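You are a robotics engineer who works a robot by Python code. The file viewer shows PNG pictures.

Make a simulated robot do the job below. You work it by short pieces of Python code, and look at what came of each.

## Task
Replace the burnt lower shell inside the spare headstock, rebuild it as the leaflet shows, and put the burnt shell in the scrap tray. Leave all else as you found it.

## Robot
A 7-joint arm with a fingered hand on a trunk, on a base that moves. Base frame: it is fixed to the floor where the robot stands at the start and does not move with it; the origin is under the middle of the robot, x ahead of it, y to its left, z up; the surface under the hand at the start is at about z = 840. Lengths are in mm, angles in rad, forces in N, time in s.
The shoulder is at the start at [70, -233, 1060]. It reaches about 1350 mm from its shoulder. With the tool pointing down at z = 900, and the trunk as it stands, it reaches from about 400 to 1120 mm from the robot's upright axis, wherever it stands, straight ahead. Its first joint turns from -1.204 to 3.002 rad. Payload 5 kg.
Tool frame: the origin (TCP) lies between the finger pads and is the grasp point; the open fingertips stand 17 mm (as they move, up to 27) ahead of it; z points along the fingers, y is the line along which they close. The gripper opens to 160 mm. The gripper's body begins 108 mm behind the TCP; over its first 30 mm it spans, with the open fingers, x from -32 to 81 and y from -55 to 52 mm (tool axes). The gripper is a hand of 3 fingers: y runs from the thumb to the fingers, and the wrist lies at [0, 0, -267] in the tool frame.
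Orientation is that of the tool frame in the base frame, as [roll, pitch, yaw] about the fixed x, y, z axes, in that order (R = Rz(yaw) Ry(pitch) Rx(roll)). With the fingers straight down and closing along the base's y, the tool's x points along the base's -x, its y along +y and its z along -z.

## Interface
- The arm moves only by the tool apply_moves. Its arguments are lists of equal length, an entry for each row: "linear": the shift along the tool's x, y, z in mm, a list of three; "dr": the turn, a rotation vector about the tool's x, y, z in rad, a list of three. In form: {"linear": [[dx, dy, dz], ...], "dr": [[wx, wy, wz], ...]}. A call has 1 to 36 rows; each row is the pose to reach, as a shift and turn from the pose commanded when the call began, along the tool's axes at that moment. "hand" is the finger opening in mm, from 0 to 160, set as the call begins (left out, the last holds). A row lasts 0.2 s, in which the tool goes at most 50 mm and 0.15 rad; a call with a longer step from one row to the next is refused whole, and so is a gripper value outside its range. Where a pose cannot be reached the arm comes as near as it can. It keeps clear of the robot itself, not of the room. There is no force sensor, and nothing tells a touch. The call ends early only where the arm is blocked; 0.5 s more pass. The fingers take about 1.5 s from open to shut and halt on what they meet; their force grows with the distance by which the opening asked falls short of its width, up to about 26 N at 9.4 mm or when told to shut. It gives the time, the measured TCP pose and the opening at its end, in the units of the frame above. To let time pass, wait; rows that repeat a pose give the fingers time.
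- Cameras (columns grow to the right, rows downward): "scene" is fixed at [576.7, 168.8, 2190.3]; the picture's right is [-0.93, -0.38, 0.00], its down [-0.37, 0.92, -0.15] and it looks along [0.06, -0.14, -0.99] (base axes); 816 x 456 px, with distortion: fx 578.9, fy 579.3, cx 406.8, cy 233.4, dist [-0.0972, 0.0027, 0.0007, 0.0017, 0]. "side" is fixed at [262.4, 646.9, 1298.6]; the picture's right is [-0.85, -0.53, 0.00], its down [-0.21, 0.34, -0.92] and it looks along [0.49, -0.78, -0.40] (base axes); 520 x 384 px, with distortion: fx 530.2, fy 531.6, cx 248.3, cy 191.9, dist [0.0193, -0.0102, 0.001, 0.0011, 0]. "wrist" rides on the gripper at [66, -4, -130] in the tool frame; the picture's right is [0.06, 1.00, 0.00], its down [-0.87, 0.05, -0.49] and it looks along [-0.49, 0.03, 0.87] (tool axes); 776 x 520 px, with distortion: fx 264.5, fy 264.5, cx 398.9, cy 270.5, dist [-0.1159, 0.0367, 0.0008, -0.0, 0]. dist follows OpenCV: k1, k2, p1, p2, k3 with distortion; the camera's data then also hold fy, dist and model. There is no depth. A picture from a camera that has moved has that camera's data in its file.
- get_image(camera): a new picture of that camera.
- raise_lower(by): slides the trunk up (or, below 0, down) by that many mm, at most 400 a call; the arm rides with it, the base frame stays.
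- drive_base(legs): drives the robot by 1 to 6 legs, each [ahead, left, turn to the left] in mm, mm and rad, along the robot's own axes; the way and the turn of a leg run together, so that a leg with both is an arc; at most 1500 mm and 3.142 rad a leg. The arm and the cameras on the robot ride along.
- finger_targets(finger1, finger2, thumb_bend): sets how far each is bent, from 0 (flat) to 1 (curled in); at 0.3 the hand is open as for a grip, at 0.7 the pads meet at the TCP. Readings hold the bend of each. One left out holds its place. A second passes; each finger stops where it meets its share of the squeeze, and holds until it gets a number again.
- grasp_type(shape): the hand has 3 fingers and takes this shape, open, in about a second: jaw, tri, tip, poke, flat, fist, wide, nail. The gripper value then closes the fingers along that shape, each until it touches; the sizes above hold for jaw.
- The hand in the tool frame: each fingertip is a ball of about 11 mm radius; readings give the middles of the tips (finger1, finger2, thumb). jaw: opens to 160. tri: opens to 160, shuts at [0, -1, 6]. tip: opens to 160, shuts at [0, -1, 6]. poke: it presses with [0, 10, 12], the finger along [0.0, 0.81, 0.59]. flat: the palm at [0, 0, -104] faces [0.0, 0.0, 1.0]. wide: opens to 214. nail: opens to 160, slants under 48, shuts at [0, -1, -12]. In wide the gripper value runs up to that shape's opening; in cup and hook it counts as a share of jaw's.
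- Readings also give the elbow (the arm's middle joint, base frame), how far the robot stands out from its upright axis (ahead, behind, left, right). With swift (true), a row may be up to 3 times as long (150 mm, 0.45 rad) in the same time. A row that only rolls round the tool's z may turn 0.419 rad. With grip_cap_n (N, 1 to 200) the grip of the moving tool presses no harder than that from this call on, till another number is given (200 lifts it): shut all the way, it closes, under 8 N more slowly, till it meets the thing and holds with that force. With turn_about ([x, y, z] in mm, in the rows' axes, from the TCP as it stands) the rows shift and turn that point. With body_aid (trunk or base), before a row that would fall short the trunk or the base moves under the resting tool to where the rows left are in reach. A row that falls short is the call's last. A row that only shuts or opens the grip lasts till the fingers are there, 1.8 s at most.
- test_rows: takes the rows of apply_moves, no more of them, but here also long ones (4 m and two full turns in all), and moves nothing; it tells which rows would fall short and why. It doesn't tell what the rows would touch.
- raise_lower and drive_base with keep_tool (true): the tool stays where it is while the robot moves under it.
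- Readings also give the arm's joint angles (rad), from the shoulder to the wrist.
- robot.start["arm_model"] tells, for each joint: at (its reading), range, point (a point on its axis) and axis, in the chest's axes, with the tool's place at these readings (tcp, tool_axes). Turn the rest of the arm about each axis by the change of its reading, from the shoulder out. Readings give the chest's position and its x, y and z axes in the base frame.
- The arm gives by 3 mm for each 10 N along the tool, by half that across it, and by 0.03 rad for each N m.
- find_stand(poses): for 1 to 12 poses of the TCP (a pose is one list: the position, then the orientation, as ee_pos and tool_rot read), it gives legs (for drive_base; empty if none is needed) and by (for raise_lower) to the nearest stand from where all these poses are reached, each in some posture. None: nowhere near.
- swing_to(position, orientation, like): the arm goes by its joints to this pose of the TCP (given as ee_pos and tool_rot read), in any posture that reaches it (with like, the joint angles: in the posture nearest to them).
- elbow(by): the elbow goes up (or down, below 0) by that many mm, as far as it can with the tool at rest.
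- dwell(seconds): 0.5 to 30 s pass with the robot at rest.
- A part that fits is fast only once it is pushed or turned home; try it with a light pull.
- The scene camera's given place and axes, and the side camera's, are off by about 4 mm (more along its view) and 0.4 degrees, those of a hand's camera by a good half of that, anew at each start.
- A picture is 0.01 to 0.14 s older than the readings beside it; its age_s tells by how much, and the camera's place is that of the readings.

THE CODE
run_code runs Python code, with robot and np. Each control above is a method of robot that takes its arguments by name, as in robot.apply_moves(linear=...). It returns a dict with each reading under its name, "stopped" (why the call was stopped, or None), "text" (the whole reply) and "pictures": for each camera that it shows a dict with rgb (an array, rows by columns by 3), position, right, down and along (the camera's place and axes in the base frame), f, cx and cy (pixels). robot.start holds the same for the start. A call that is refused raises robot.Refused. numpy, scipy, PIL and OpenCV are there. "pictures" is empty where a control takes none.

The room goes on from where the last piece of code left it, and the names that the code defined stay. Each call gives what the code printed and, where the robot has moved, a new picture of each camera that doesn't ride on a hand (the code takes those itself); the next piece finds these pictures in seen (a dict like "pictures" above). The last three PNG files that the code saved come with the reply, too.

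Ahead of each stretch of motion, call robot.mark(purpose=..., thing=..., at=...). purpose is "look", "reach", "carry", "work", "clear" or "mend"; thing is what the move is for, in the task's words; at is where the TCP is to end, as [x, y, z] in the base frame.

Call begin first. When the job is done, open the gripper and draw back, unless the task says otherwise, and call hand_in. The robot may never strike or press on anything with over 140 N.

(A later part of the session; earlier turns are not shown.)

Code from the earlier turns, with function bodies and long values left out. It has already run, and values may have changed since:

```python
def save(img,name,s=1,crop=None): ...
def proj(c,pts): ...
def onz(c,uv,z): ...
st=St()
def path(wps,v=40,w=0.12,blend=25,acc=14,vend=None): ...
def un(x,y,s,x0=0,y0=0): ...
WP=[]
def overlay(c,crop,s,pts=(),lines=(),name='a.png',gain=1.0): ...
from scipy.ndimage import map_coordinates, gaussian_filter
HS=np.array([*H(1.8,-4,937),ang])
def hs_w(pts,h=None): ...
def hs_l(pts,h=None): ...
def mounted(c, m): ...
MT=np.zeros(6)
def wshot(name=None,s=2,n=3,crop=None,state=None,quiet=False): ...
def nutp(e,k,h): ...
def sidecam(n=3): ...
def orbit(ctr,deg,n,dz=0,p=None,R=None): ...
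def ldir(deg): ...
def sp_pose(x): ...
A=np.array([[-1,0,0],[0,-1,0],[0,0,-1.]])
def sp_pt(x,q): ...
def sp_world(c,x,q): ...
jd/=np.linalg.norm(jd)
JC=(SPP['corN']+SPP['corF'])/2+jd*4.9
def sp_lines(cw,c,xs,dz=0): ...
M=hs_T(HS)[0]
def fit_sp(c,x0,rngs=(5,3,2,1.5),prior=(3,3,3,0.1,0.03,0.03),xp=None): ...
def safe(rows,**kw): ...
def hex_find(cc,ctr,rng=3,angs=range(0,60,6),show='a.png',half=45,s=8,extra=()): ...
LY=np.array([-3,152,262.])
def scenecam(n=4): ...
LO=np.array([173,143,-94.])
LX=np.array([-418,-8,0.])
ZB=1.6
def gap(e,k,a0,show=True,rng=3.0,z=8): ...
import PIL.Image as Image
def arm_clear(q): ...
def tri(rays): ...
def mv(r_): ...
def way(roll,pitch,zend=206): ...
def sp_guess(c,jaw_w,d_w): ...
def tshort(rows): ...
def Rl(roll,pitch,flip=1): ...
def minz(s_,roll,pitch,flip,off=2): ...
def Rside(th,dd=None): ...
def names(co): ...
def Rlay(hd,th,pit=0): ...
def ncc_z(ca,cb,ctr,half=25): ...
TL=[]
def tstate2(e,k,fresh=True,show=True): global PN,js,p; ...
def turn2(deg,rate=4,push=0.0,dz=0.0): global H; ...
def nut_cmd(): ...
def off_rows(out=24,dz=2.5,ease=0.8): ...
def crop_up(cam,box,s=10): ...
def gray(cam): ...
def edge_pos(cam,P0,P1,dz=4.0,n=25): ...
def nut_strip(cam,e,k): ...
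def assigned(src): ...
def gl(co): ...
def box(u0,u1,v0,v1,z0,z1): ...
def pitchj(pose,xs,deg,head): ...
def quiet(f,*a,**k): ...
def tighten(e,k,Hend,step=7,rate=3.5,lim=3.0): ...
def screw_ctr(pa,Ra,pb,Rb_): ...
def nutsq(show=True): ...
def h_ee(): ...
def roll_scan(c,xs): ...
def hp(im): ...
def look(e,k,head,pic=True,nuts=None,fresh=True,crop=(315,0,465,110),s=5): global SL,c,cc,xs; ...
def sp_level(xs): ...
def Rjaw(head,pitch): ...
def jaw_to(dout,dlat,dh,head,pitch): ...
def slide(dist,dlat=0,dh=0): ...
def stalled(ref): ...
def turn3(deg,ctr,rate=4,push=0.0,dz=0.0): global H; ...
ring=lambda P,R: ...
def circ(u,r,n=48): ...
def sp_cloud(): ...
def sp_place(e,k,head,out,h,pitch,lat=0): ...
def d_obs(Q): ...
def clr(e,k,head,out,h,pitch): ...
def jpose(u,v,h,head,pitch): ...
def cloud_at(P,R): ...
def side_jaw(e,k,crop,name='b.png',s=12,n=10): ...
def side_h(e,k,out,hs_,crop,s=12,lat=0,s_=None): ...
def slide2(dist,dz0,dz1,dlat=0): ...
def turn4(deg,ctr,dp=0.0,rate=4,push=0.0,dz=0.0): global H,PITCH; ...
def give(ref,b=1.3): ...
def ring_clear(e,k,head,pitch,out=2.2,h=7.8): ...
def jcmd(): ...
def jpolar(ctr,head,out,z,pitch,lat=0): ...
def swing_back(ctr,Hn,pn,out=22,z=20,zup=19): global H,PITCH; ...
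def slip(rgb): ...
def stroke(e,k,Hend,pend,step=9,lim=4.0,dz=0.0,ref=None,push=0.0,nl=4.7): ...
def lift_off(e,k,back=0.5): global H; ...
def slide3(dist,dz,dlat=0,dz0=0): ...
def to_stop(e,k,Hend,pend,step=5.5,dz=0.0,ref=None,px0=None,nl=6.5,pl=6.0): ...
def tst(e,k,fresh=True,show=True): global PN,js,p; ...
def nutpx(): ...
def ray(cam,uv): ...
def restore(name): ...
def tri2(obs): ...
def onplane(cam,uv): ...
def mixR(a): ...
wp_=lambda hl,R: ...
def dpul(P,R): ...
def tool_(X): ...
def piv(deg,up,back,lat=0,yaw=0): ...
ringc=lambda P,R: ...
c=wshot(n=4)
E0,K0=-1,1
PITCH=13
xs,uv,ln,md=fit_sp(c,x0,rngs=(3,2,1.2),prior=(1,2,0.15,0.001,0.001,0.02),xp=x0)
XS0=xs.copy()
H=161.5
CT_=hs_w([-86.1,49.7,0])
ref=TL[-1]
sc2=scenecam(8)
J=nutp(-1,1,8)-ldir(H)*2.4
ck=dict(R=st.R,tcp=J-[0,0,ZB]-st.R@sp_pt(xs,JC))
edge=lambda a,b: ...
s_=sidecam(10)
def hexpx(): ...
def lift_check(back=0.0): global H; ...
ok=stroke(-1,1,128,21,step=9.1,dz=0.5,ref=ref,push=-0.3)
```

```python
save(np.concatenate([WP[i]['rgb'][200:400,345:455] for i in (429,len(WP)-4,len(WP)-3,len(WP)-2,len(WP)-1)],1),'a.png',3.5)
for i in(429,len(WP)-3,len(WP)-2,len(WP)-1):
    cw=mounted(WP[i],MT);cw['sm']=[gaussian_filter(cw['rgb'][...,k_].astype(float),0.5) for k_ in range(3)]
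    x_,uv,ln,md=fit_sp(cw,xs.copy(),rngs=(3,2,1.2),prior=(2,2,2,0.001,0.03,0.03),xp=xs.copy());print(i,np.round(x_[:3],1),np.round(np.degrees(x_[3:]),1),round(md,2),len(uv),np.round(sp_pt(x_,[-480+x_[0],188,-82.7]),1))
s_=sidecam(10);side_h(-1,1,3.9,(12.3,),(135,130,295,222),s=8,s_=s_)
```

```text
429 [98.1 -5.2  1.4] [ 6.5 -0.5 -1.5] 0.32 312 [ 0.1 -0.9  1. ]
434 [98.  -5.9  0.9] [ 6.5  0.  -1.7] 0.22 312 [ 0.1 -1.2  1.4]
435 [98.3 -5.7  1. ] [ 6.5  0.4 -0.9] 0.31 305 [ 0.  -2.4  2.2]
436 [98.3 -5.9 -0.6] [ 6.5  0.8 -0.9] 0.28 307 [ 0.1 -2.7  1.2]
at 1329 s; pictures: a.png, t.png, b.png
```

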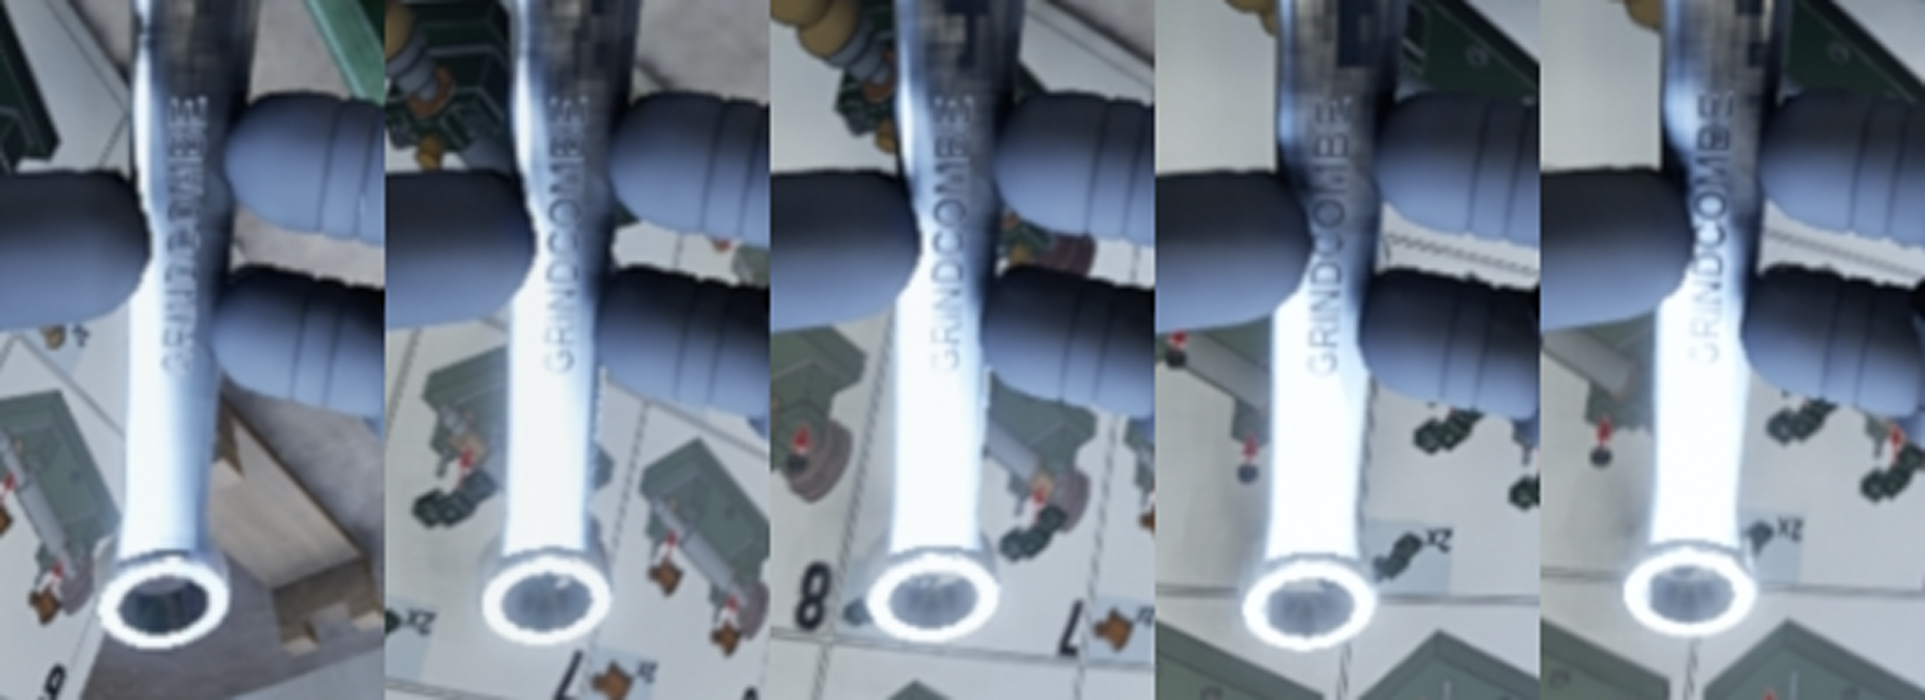

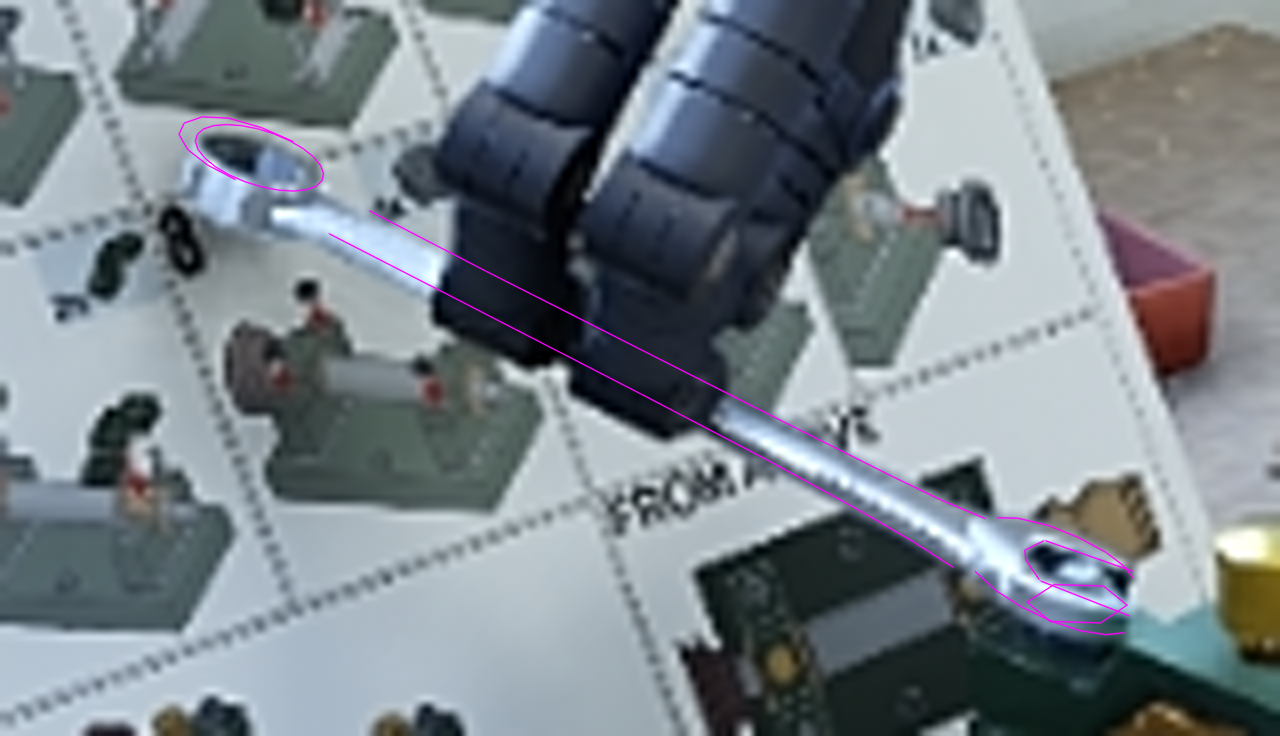

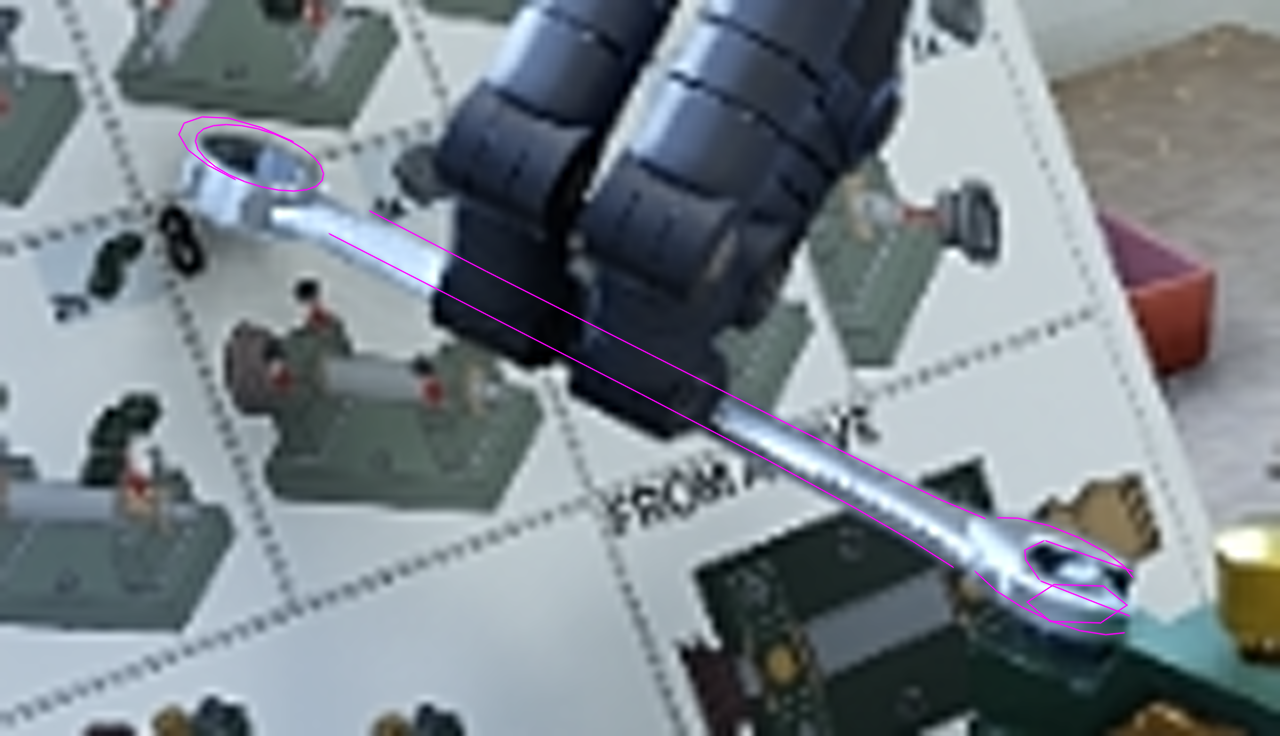

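```python
c=wshot(n=8,quiet=True);c['sm']=[gaussian_filter(c['rgb'][...,k_].astype(float),0.5) for k_ in range(3)]
print(roll_scan(c,xs))
cw=mounted(WP[430],MT);cw['sm']=[gaussian_filter(cw['rgb'][...,k_].astype(float),0.5) for k_ in range(3)];print(roll_scan(cw,XS0))
def gam(im,g): return (255*(im/255.)**g).astype(np.uint8)
save(np.concatenate([np.concatenate([gam(WP[i]['rgb'][345:395,365:420],1.8) for i in (426,353,430,434,len(WP)-1)],1),np.concatenate([gam(WP[i]['rgb'][240:290,365:420],0.6) for i in (426,353,430,434,len(WP)-1)],1)],0),'a.png',7)
s_=sidecam(16)
ims=[]
for rl in(-6,0,6.5,13):
    x_=xs.copy();x_[3]=np.radians(rl);J=nutp(-1,1,12.6)-ldir(H)*3.9;ck=dict(R=st.R,tcp=J-[0,0,ZB]-st.R@sp_pt(x_,JC))
    overlay(s_,(252,190,284,216),16,lines=sp_lines(ck,s_,x_,ZB),name='t.png');ims.append(np.array(Image.open('t.png')))
Image.fromarray(np.vstack([np.hstack(ims[:2]),np.hstack(ims[2:])])).save('b.png')
save(s_['rgb'],'c.png',14,(150,140,230,195))
```

```text
[(-6, np.float64(0.381), 328, np.float64(1.9)), (0, np.float64(0.369), 331, np.float64(2.7)), (4, np.float64(0.372), 338, np.float64(0.8)), (8, np.float64(0.431), 338, np.float64(1.0)), (12, np.float64(0.415), 338, np.float64(-1.1)), (16, np.float64(0.415), 323, np.float64(-4.0)), (22, np.float64(0.377), 259, np.float64(-3.0))]
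[(-6, np.float64(0.381), 299, np.float64(-0.5)), (0, np.float64(0.37), 310, np.float64(1.6)), (4, np.float64(0.368), 334, np.float64(1.7)), (8, np.float64(0.358), 343, np.float64(1.0)), (12, np.float64(0.371), 355, np.float64(0.0)), (16, np.float64(0.361), 354, np.float64(-1.8)), (22, np.float64(0.457), 327, np.float64(-3.5))]
at 1334 s; pictures: t.png, b.png, c.png
```

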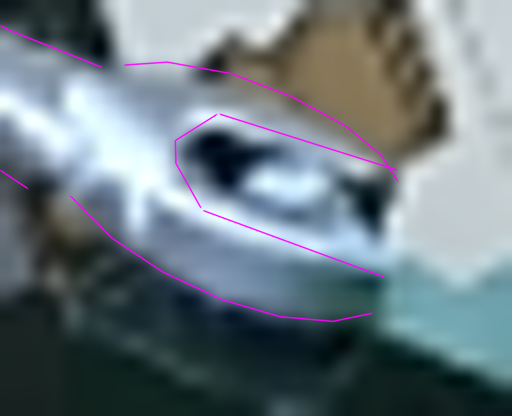

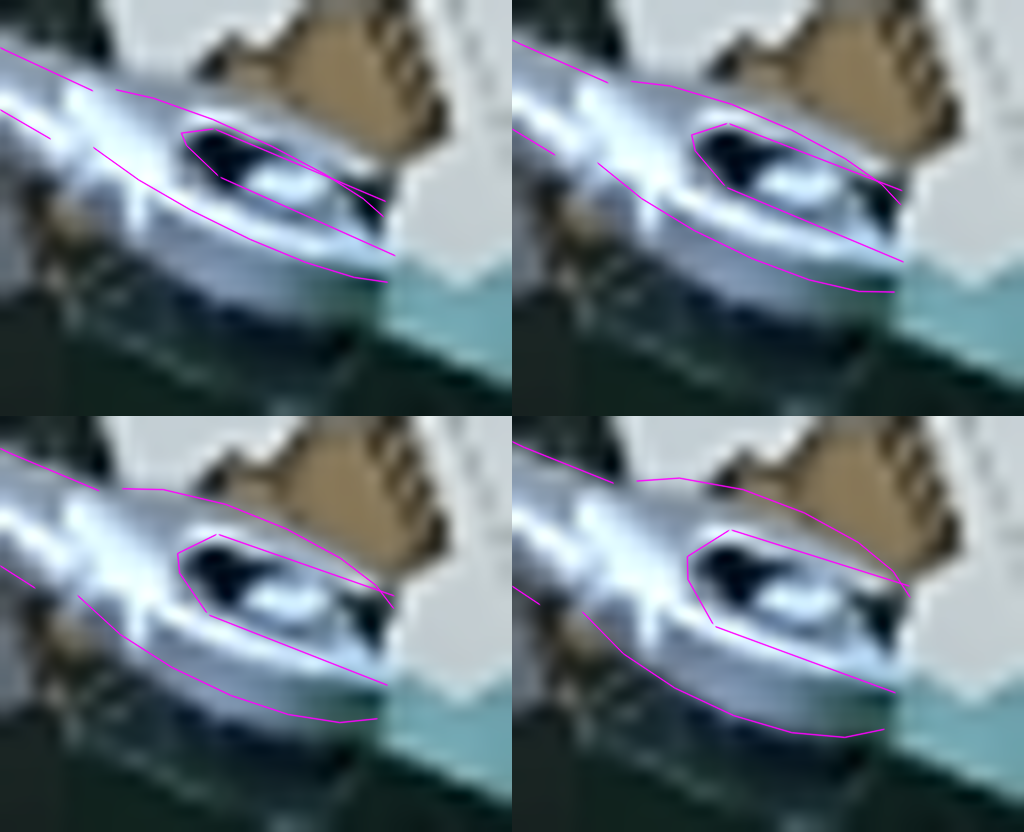

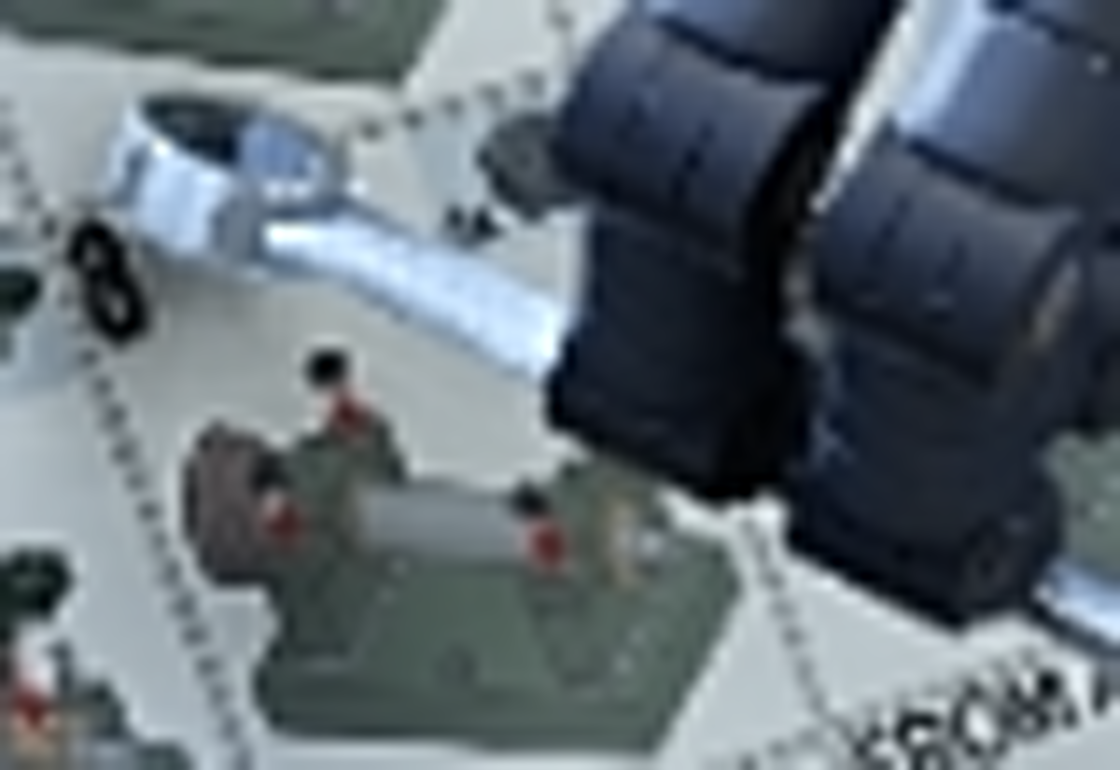

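```python
save(np.concatenate([np.concatenate([gam(WP[i]['rgb'][215:325,365:430],g_) for i in (426,427,430,434,len(WP)-1)],1) for g_ in(0.6,)],0),'a.png',6)
save(np.concatenate([gam(WP[i]['rgb'][345:395,365:420],1.8) for i in (426,353,430,434,len(WP)-1)],1),'b.png',7)
```

```text
at 1334 s; pictures: a.png, b.png
```

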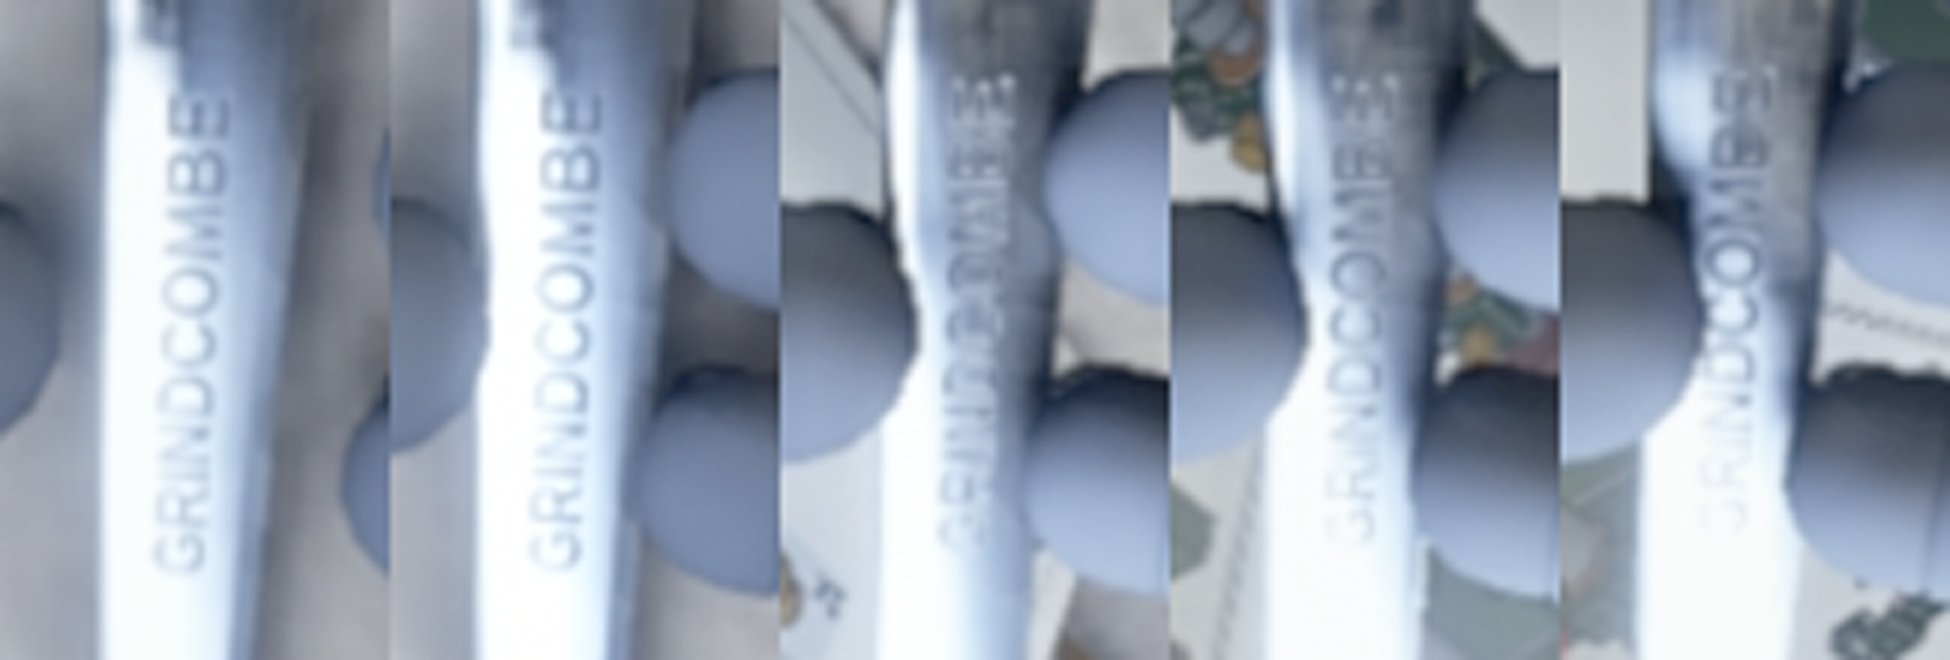

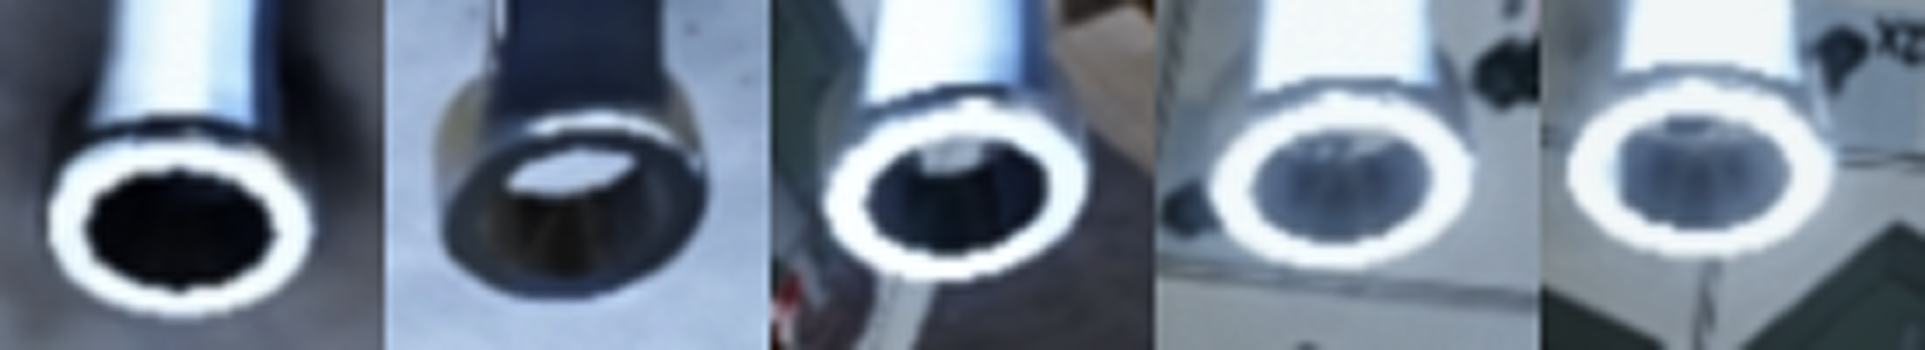

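```python
x0=np.array([98.3,-5.9,-0.2,np.radians(2.7),np.radians(0.7),np.radians(-0.9)])
xs,uv,ln,md=fit_sp(c,x0,rngs=(2,1.5,1.2),prior=(1,1,0.6,0.001,0.006,0.01),xp=x0);print(xs[:3],np.degrees(xs[3:]),md);XS0=xs.copy();REF=c['rgb'].copy()
dv=st.R@sp_pose(xs)[0]@A@jd;H=float(np.degrees(np.arctan2(dv[1],dv[0])-HS[3])%360);print('jaw heading',H,hs_l(jcmd()))
NCF=hs_w([-85.9,49.0,0]);Hn=190.3
robot.mark(purpose='work',thing='reset the spanner on the far chuck-side cap nut',at=jpolar(NCF,Hn,22,9,16)[0].tolist())
swing_back(NCF,Hn,16,out=21.7,z=19,zup=20)
js,p=look(-1,1,H,nuts=(),crop=(280,0,520,140),pic=False)
print('ee z',st.last['ee_pos'][2]-HS[2],h_ee(),st.last['fingertips'])
g=gap(-1,1,40)
side_h(-1,1,21.5,(22,24),(215,185,295,220),s=14)
```

```text
[98.39 -5.65 -0.17] [ 2.7   0.71 -0.73] 0.31180481637223917
jaw heading 129.41859631576804 [-83.34  51.85   8.89]
[(9, 5), (12, 7), (14, 13), (15, 17), (15, 24), (16, 33), (15, 44), (15, 56), (14, 71), (13, 86), (11, 103), (10, 116), (9, 117), (8, 117)]
spanner in hand [98.35 -5.83 -0.17] [ 2.7   0.72 -1.09] 0.31 312 slip px [(np.float64(-0.1), np.float64(0.1), 0.56), (np.float64(-1.7), np.float64(6.8), 0.32)]
  fit: tcp shift [ 0.48 -0.25 -0.6 ] rot [ 1.14 -0.23  6.34] n 124 md 0.3
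jaw: out, lateral, height, angle [22.56  0.69 21.96  0.7 ]
ee z 47.854076806148214 21.540286995178327 [[15.0, 13.2, -10.1], [-14.7, 12.5, -11.6], [0.1, -16.6, -11.9]]
  nut flats 50.6 (score 12, off [3.1 1.9]) -> jaw heading wanted 200.6; out, lat, h, angle [19.53  1.34 22.66 -9.99] ee z 47.9
at 1337 s; pictures: scene, side, a.png, t.png, b.png
```

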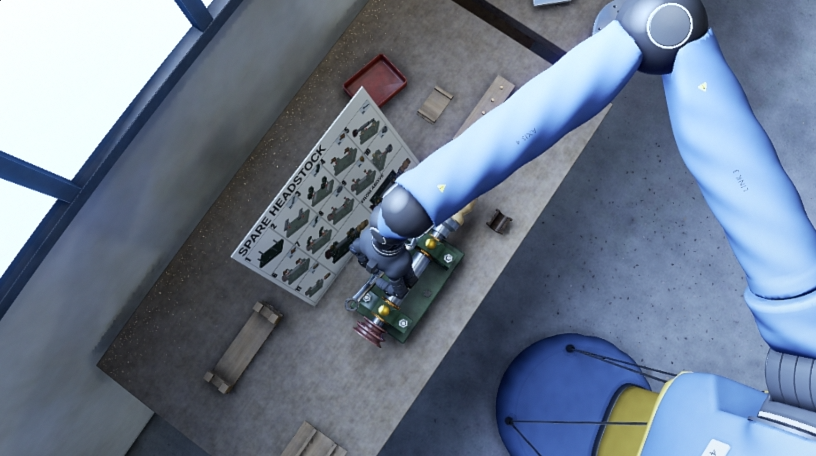

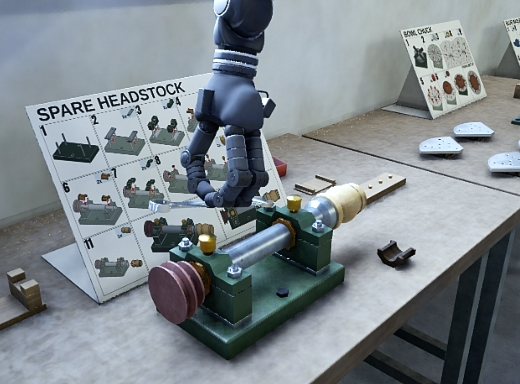

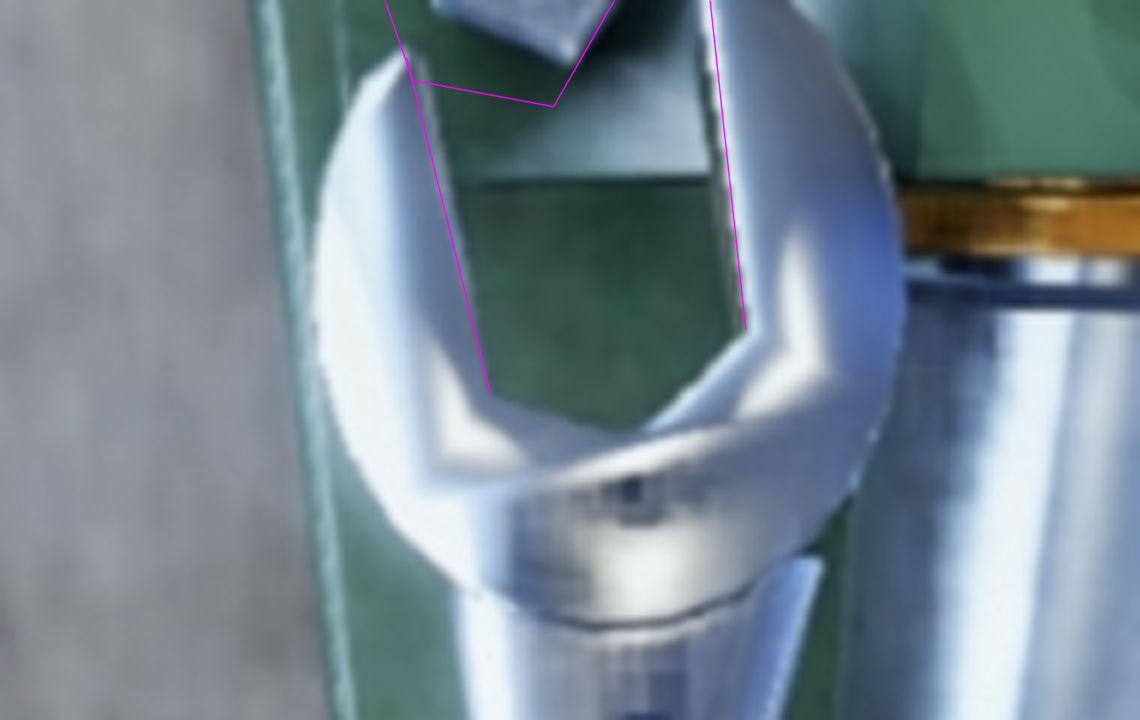

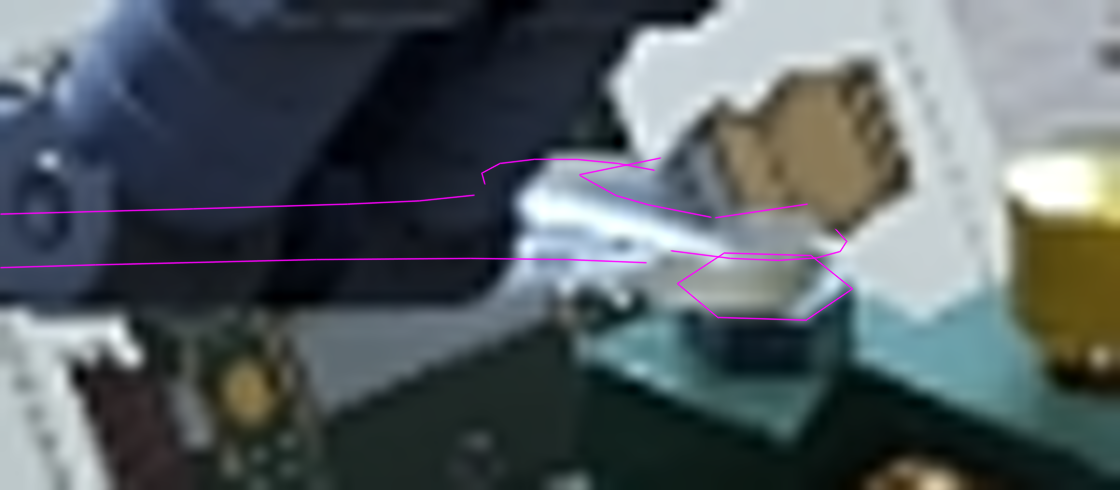

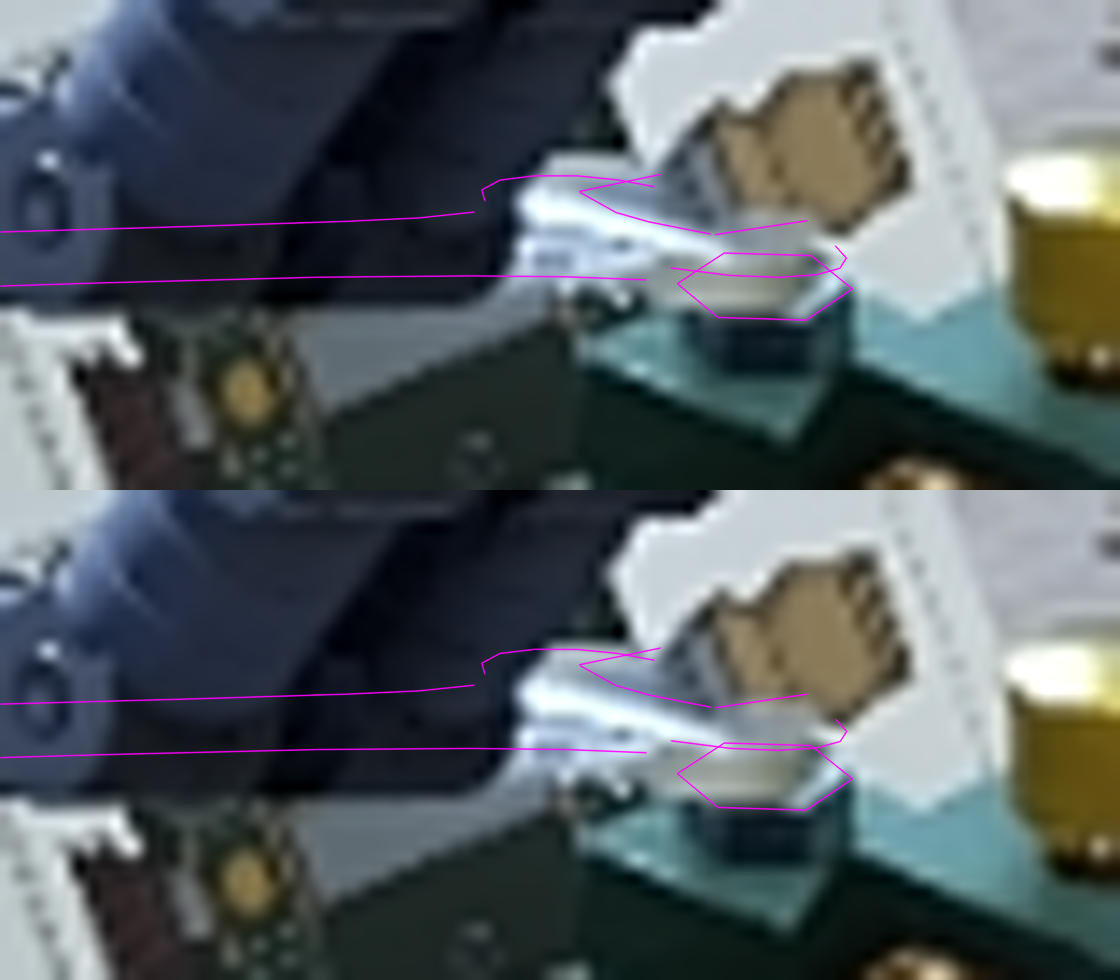

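```python
XS0=xs.copy();REF=c['rgb'].copy()
t1=jaw_to(-0.5,-0.6,13.2-23.2,H,PITCH)
robot.mark(purpose='work',thing='spanner on the far chuck-side cap nut',at=t1[0].tolist())
r=safe(path([(t1[0]+[0,0,4],t1[1],6),(t1[0],t1[1],4)],v=6,w=0.05,acc=5,blend=2),quiet=True,hand=0,grip_cap_n=18)
js,p=look(-1,1,H,nuts=(),crop=(300,0,490,120),s=6)
print('ee z',st.last['ee_pos'][2]-HS[2],h_ee(),st.last['fingertips'])
side_h(-1,1,21.5,(12.5,14.5),(215,190,295,222),s=14)
```

```text
spanner in hand [98.36 -5.88 -0.18] [ 2.7   0.72 -1.2 ] 0.26 312 slip px [(np.float64(0.0), np.float64(-0.0), 0.97), (np.float64(-0.0), np.float64(0.0), 0.95)]
  fit: tcp shift [ 0.53 -1.43  0.8 ] rot [0.85 0.95 4.75] n 129 md 0.24
jaw: out, lateral, height, angle [20.89  0.03 12.64  0.58]
ee z 38.05407680614826 12.009617554956412 [[15.0, 13.2, -10.1], [-14.7, 12.5, -11.6], [0.1, -16.6, -11.9]]
at 1338 s; pictures: scene, side, a.png, t.png, b.png
```

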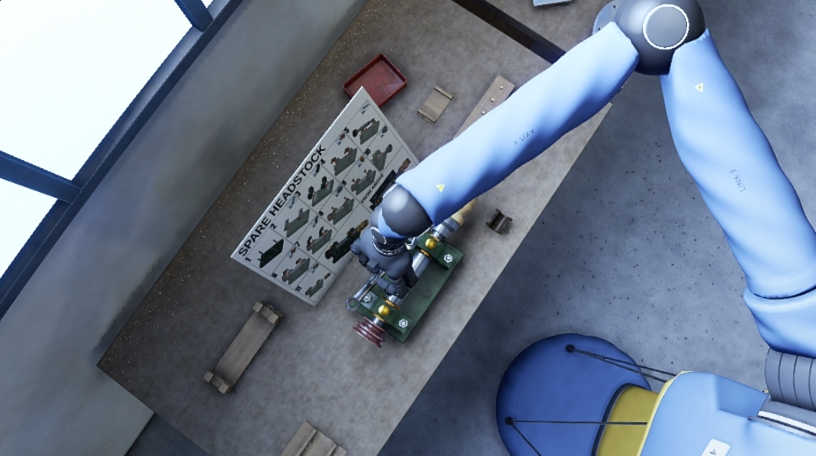

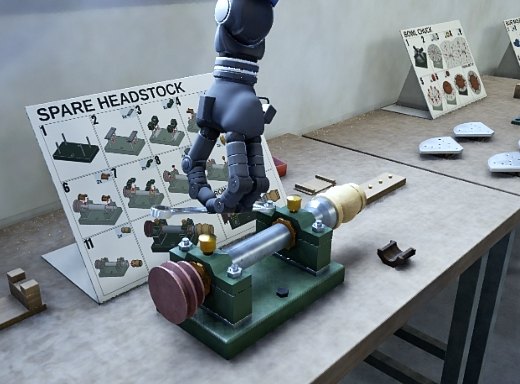

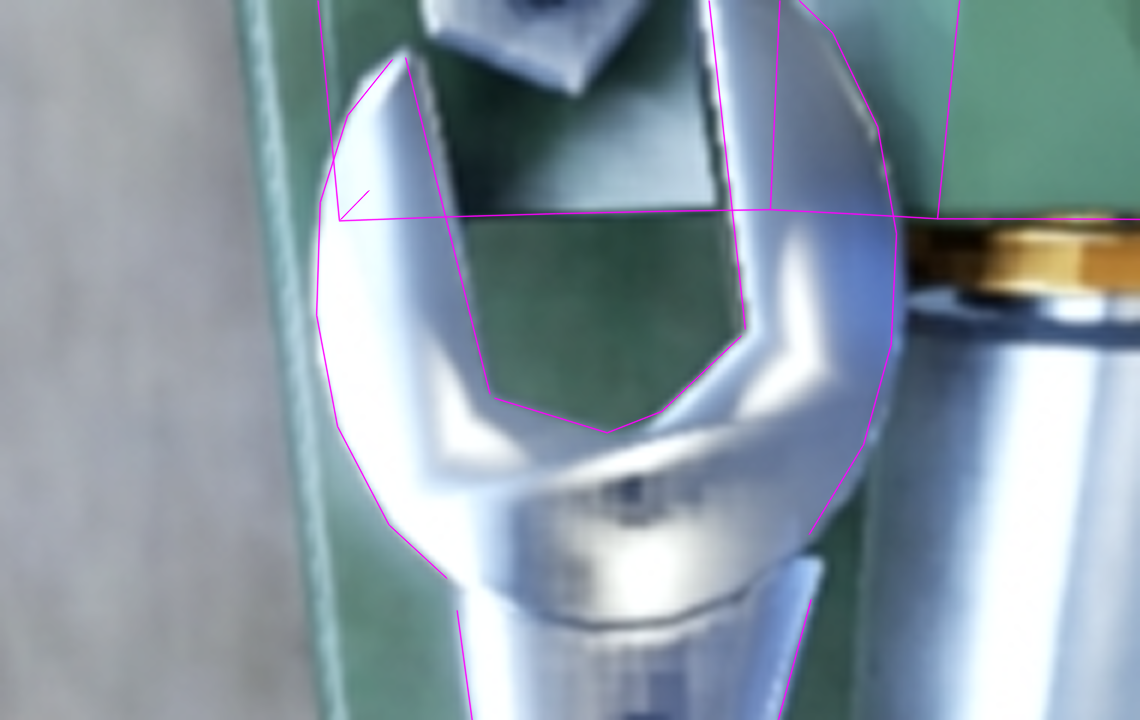

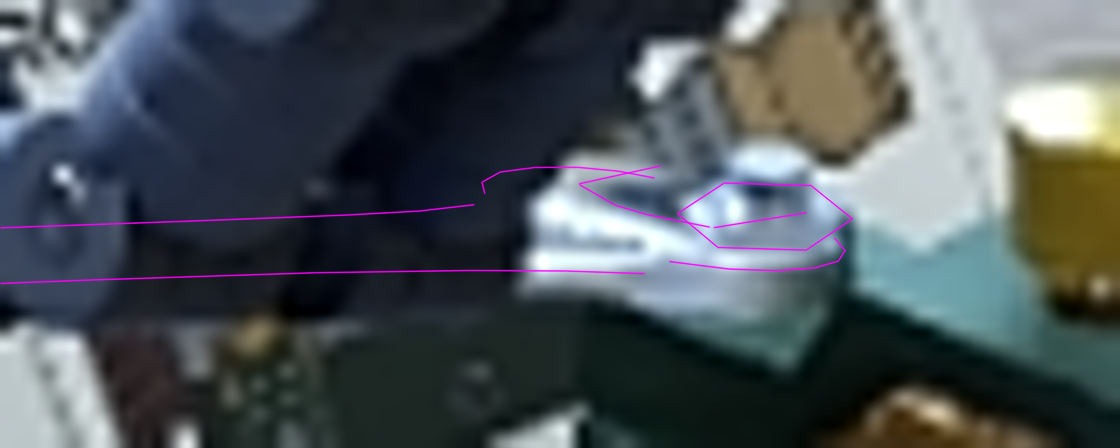

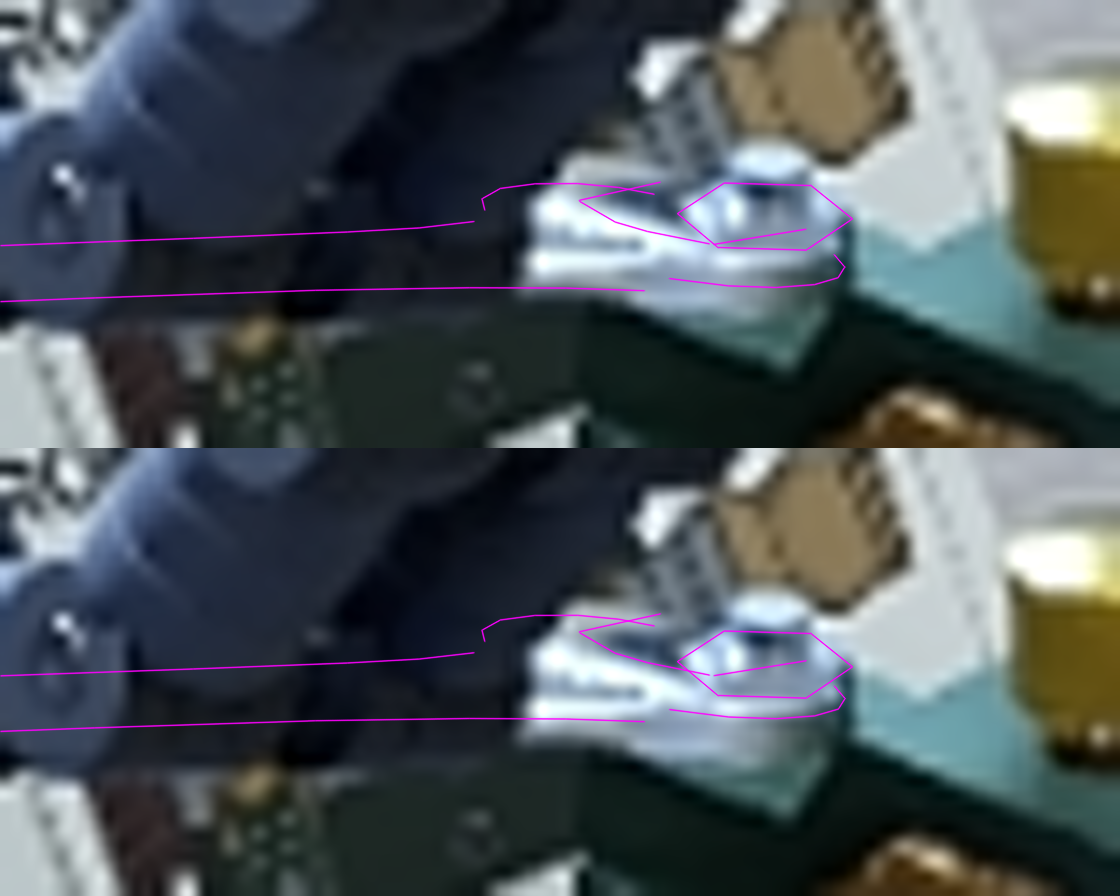

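```python
def corner_gap(cw,xs_,px,h,head):
    pj=sp_world(cw,xs_,JC)+[0,0,ZB];ck=dict(cw);sh=np.array([0,0,HS[2]+h-pj[2]]);ck['position']=cw['position']+sh
    X=onz(ck,px,HS[2]+7.6);ctr=X+ldir(head)*9.8;d=pj-ctr;return round(float(-d@ldir(head)),2),round(float(d@ldir(head+90)),2)
def xs_of(i,x0):
    cw=mounted(WP[i],MT);cw['sm']=[gaussian_filter(cw['rgb'][...,k_].astype(float),0.5) for k_ in range(3)]
    return cw,fit_sp(cw,x0,rngs=(2,1.2),prior=(1,1.5,0.15,0.001,0.001,0.01),xp=x0)[0]
print('Pf2',corner_gap(*xs_of(384,np.array([96.7,-4.8,1.45,np.radians(9.5),0,np.radians(-1.7)])),un(580,99,6,300,0),13,190.6),'slid 19.2, seat 2.5')
print('Pf3',corner_gap(*xs_of(398,np.array([97,-5.6,1.45,np.radians(9.5),0,np.radians(-2.2)])),un(567,99,6,300,0),15,191),'slid 19.0 lat -0.3, seat 2.2')
print('Cf1',corner_gap(*xs_of(430,np.array([98,-5.2,0.9,np.radians(6.5),0,np.radians(-1.5)])),un(574,61,6,300,0),11.8,162),'slid 20, seat 1.9')
print('now',corner_gap(c,xs,un(574,93,6,300,0),14,190.5),hs_l(jcmd()))
```

```text
Pf2 (21.77, 0.73) slid 19.2, seat 2.5
Pf3 (21.4, 1.23) slid 19.0 lat -0.3, seat 2.2
Cf1 (22.45, 0.72) slid 20, seat 1.9
now (19.98, 0.79) [-65.14  44.85   9.  ]
at 1338 s; pictures: none, as the robot has not moved
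```

```python
slide3(17.5,4.7,0.0,dz0=1.3)
o_,l_=tst(-1,1);print(hs_l(jcmd()),st.last['fingertips'])
side_h(-1,1,2.4,(8,),(225,190,295,222),s=14)
```

```text
cmd 190.3 nut 191.2 (flats 41.2, score 43) out 3.9 lat 0.3 | lag [-1.6  1.9 -0.8] yaw 0.21 tips y [13.2, 12.5, -16.6] | slip [[1.4, 0.9], [0.1, 0.5]] h_ee 4.9 px [401.2  37.2]
[-81.91  46.91   3.2 ] [[15.0, 13.2, -10.1], [-14.7, 12.5, -11.6], [0.1, -16.6, -11.9]]
at 1343 s; pictures: scene, side, a.png, t.png, b.png
```

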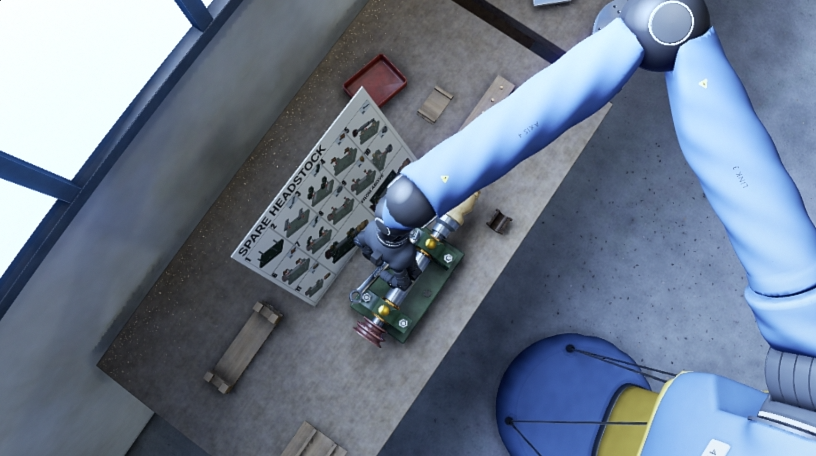

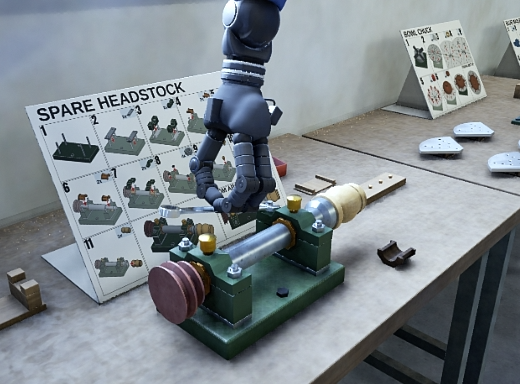

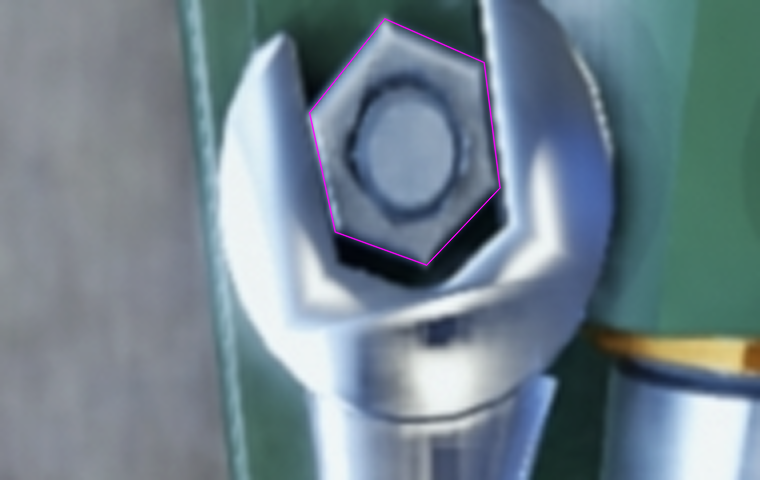

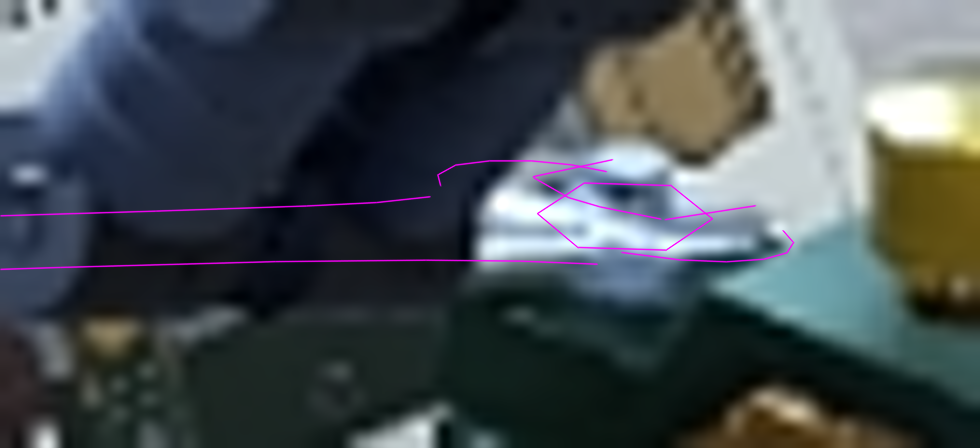

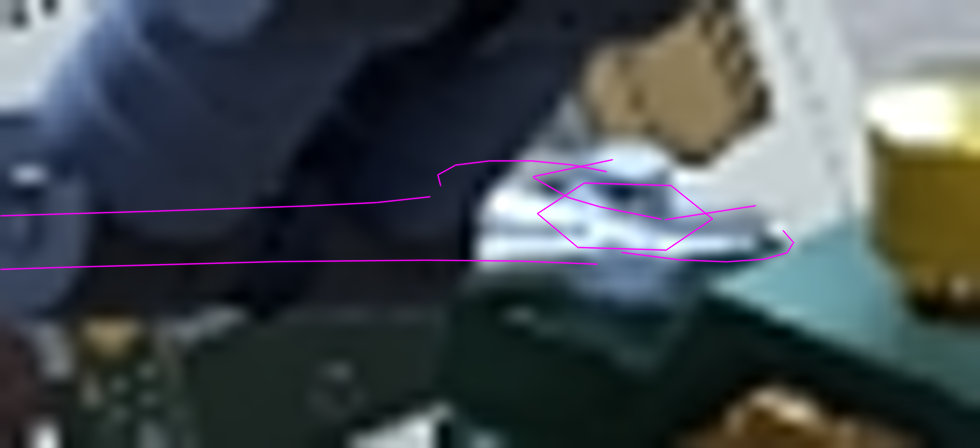

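```python
CT_=hs_w([-86.6,48.4,0]);ref=TL[-1];px0=nutpx()[0]
robot.mark(purpose='work',thing='tighten the far chuck-side cap nut',at=orbit(CT_,-62,1)[0][0].tolist())
ok=stroke(-1,1,182,16,step=8.5,dz=0.3,ref=ref,push=1.1)
if ok: ok=stroke(-1,1,150,16.5,step=8.1,ref=ref,nl=5.2)
print(ok,st.last['fingertips'])
```

```text
cmd 182.0 nut 186.2 (flats 36.2, score 46) out 2.6 lat 0.3 | lag [-2.   2.5 -2.8] yaw 0.07 tips y [13.8, 14.9, -17.7] | slip [[1.2, 0.9], [3.0, 0.2]] h_ee 7.9 px [398.5  41.2]
     give 2.7  nut-H 4.2
  cmd 174.0 nut 176.7 (flats 26.7, score 46) out 2.8 lat 0.4 | lag [-2.3  1.  -2.6] yaw -0.11 tips y [14.3, 14.2, -16.3] | slip [[2.0, 1.6], [2.5, 0.1]] h_ee 7.6 px [399.8  41.7]
     give 1.1  nut-H 2.7
  cmd 166.0 nut 171.4 (flats 21.4, score 49) out 1.3 lat -0.3 | lag [-0.2  1.9 -3.2] yaw -0.05 tips y [4.8, 4.3, -6.8] | slip ['?', '?'] h_ee 6.8 px [399.1  44.3]
     give -7.7  nut-H 5.4
False [[15.7, 4.8, -13.7], [-14.9, 4.3, -15.1], [-0.3, -6.8, -16.6]]
at 1350 s; pictures: scene, side, a.png
```

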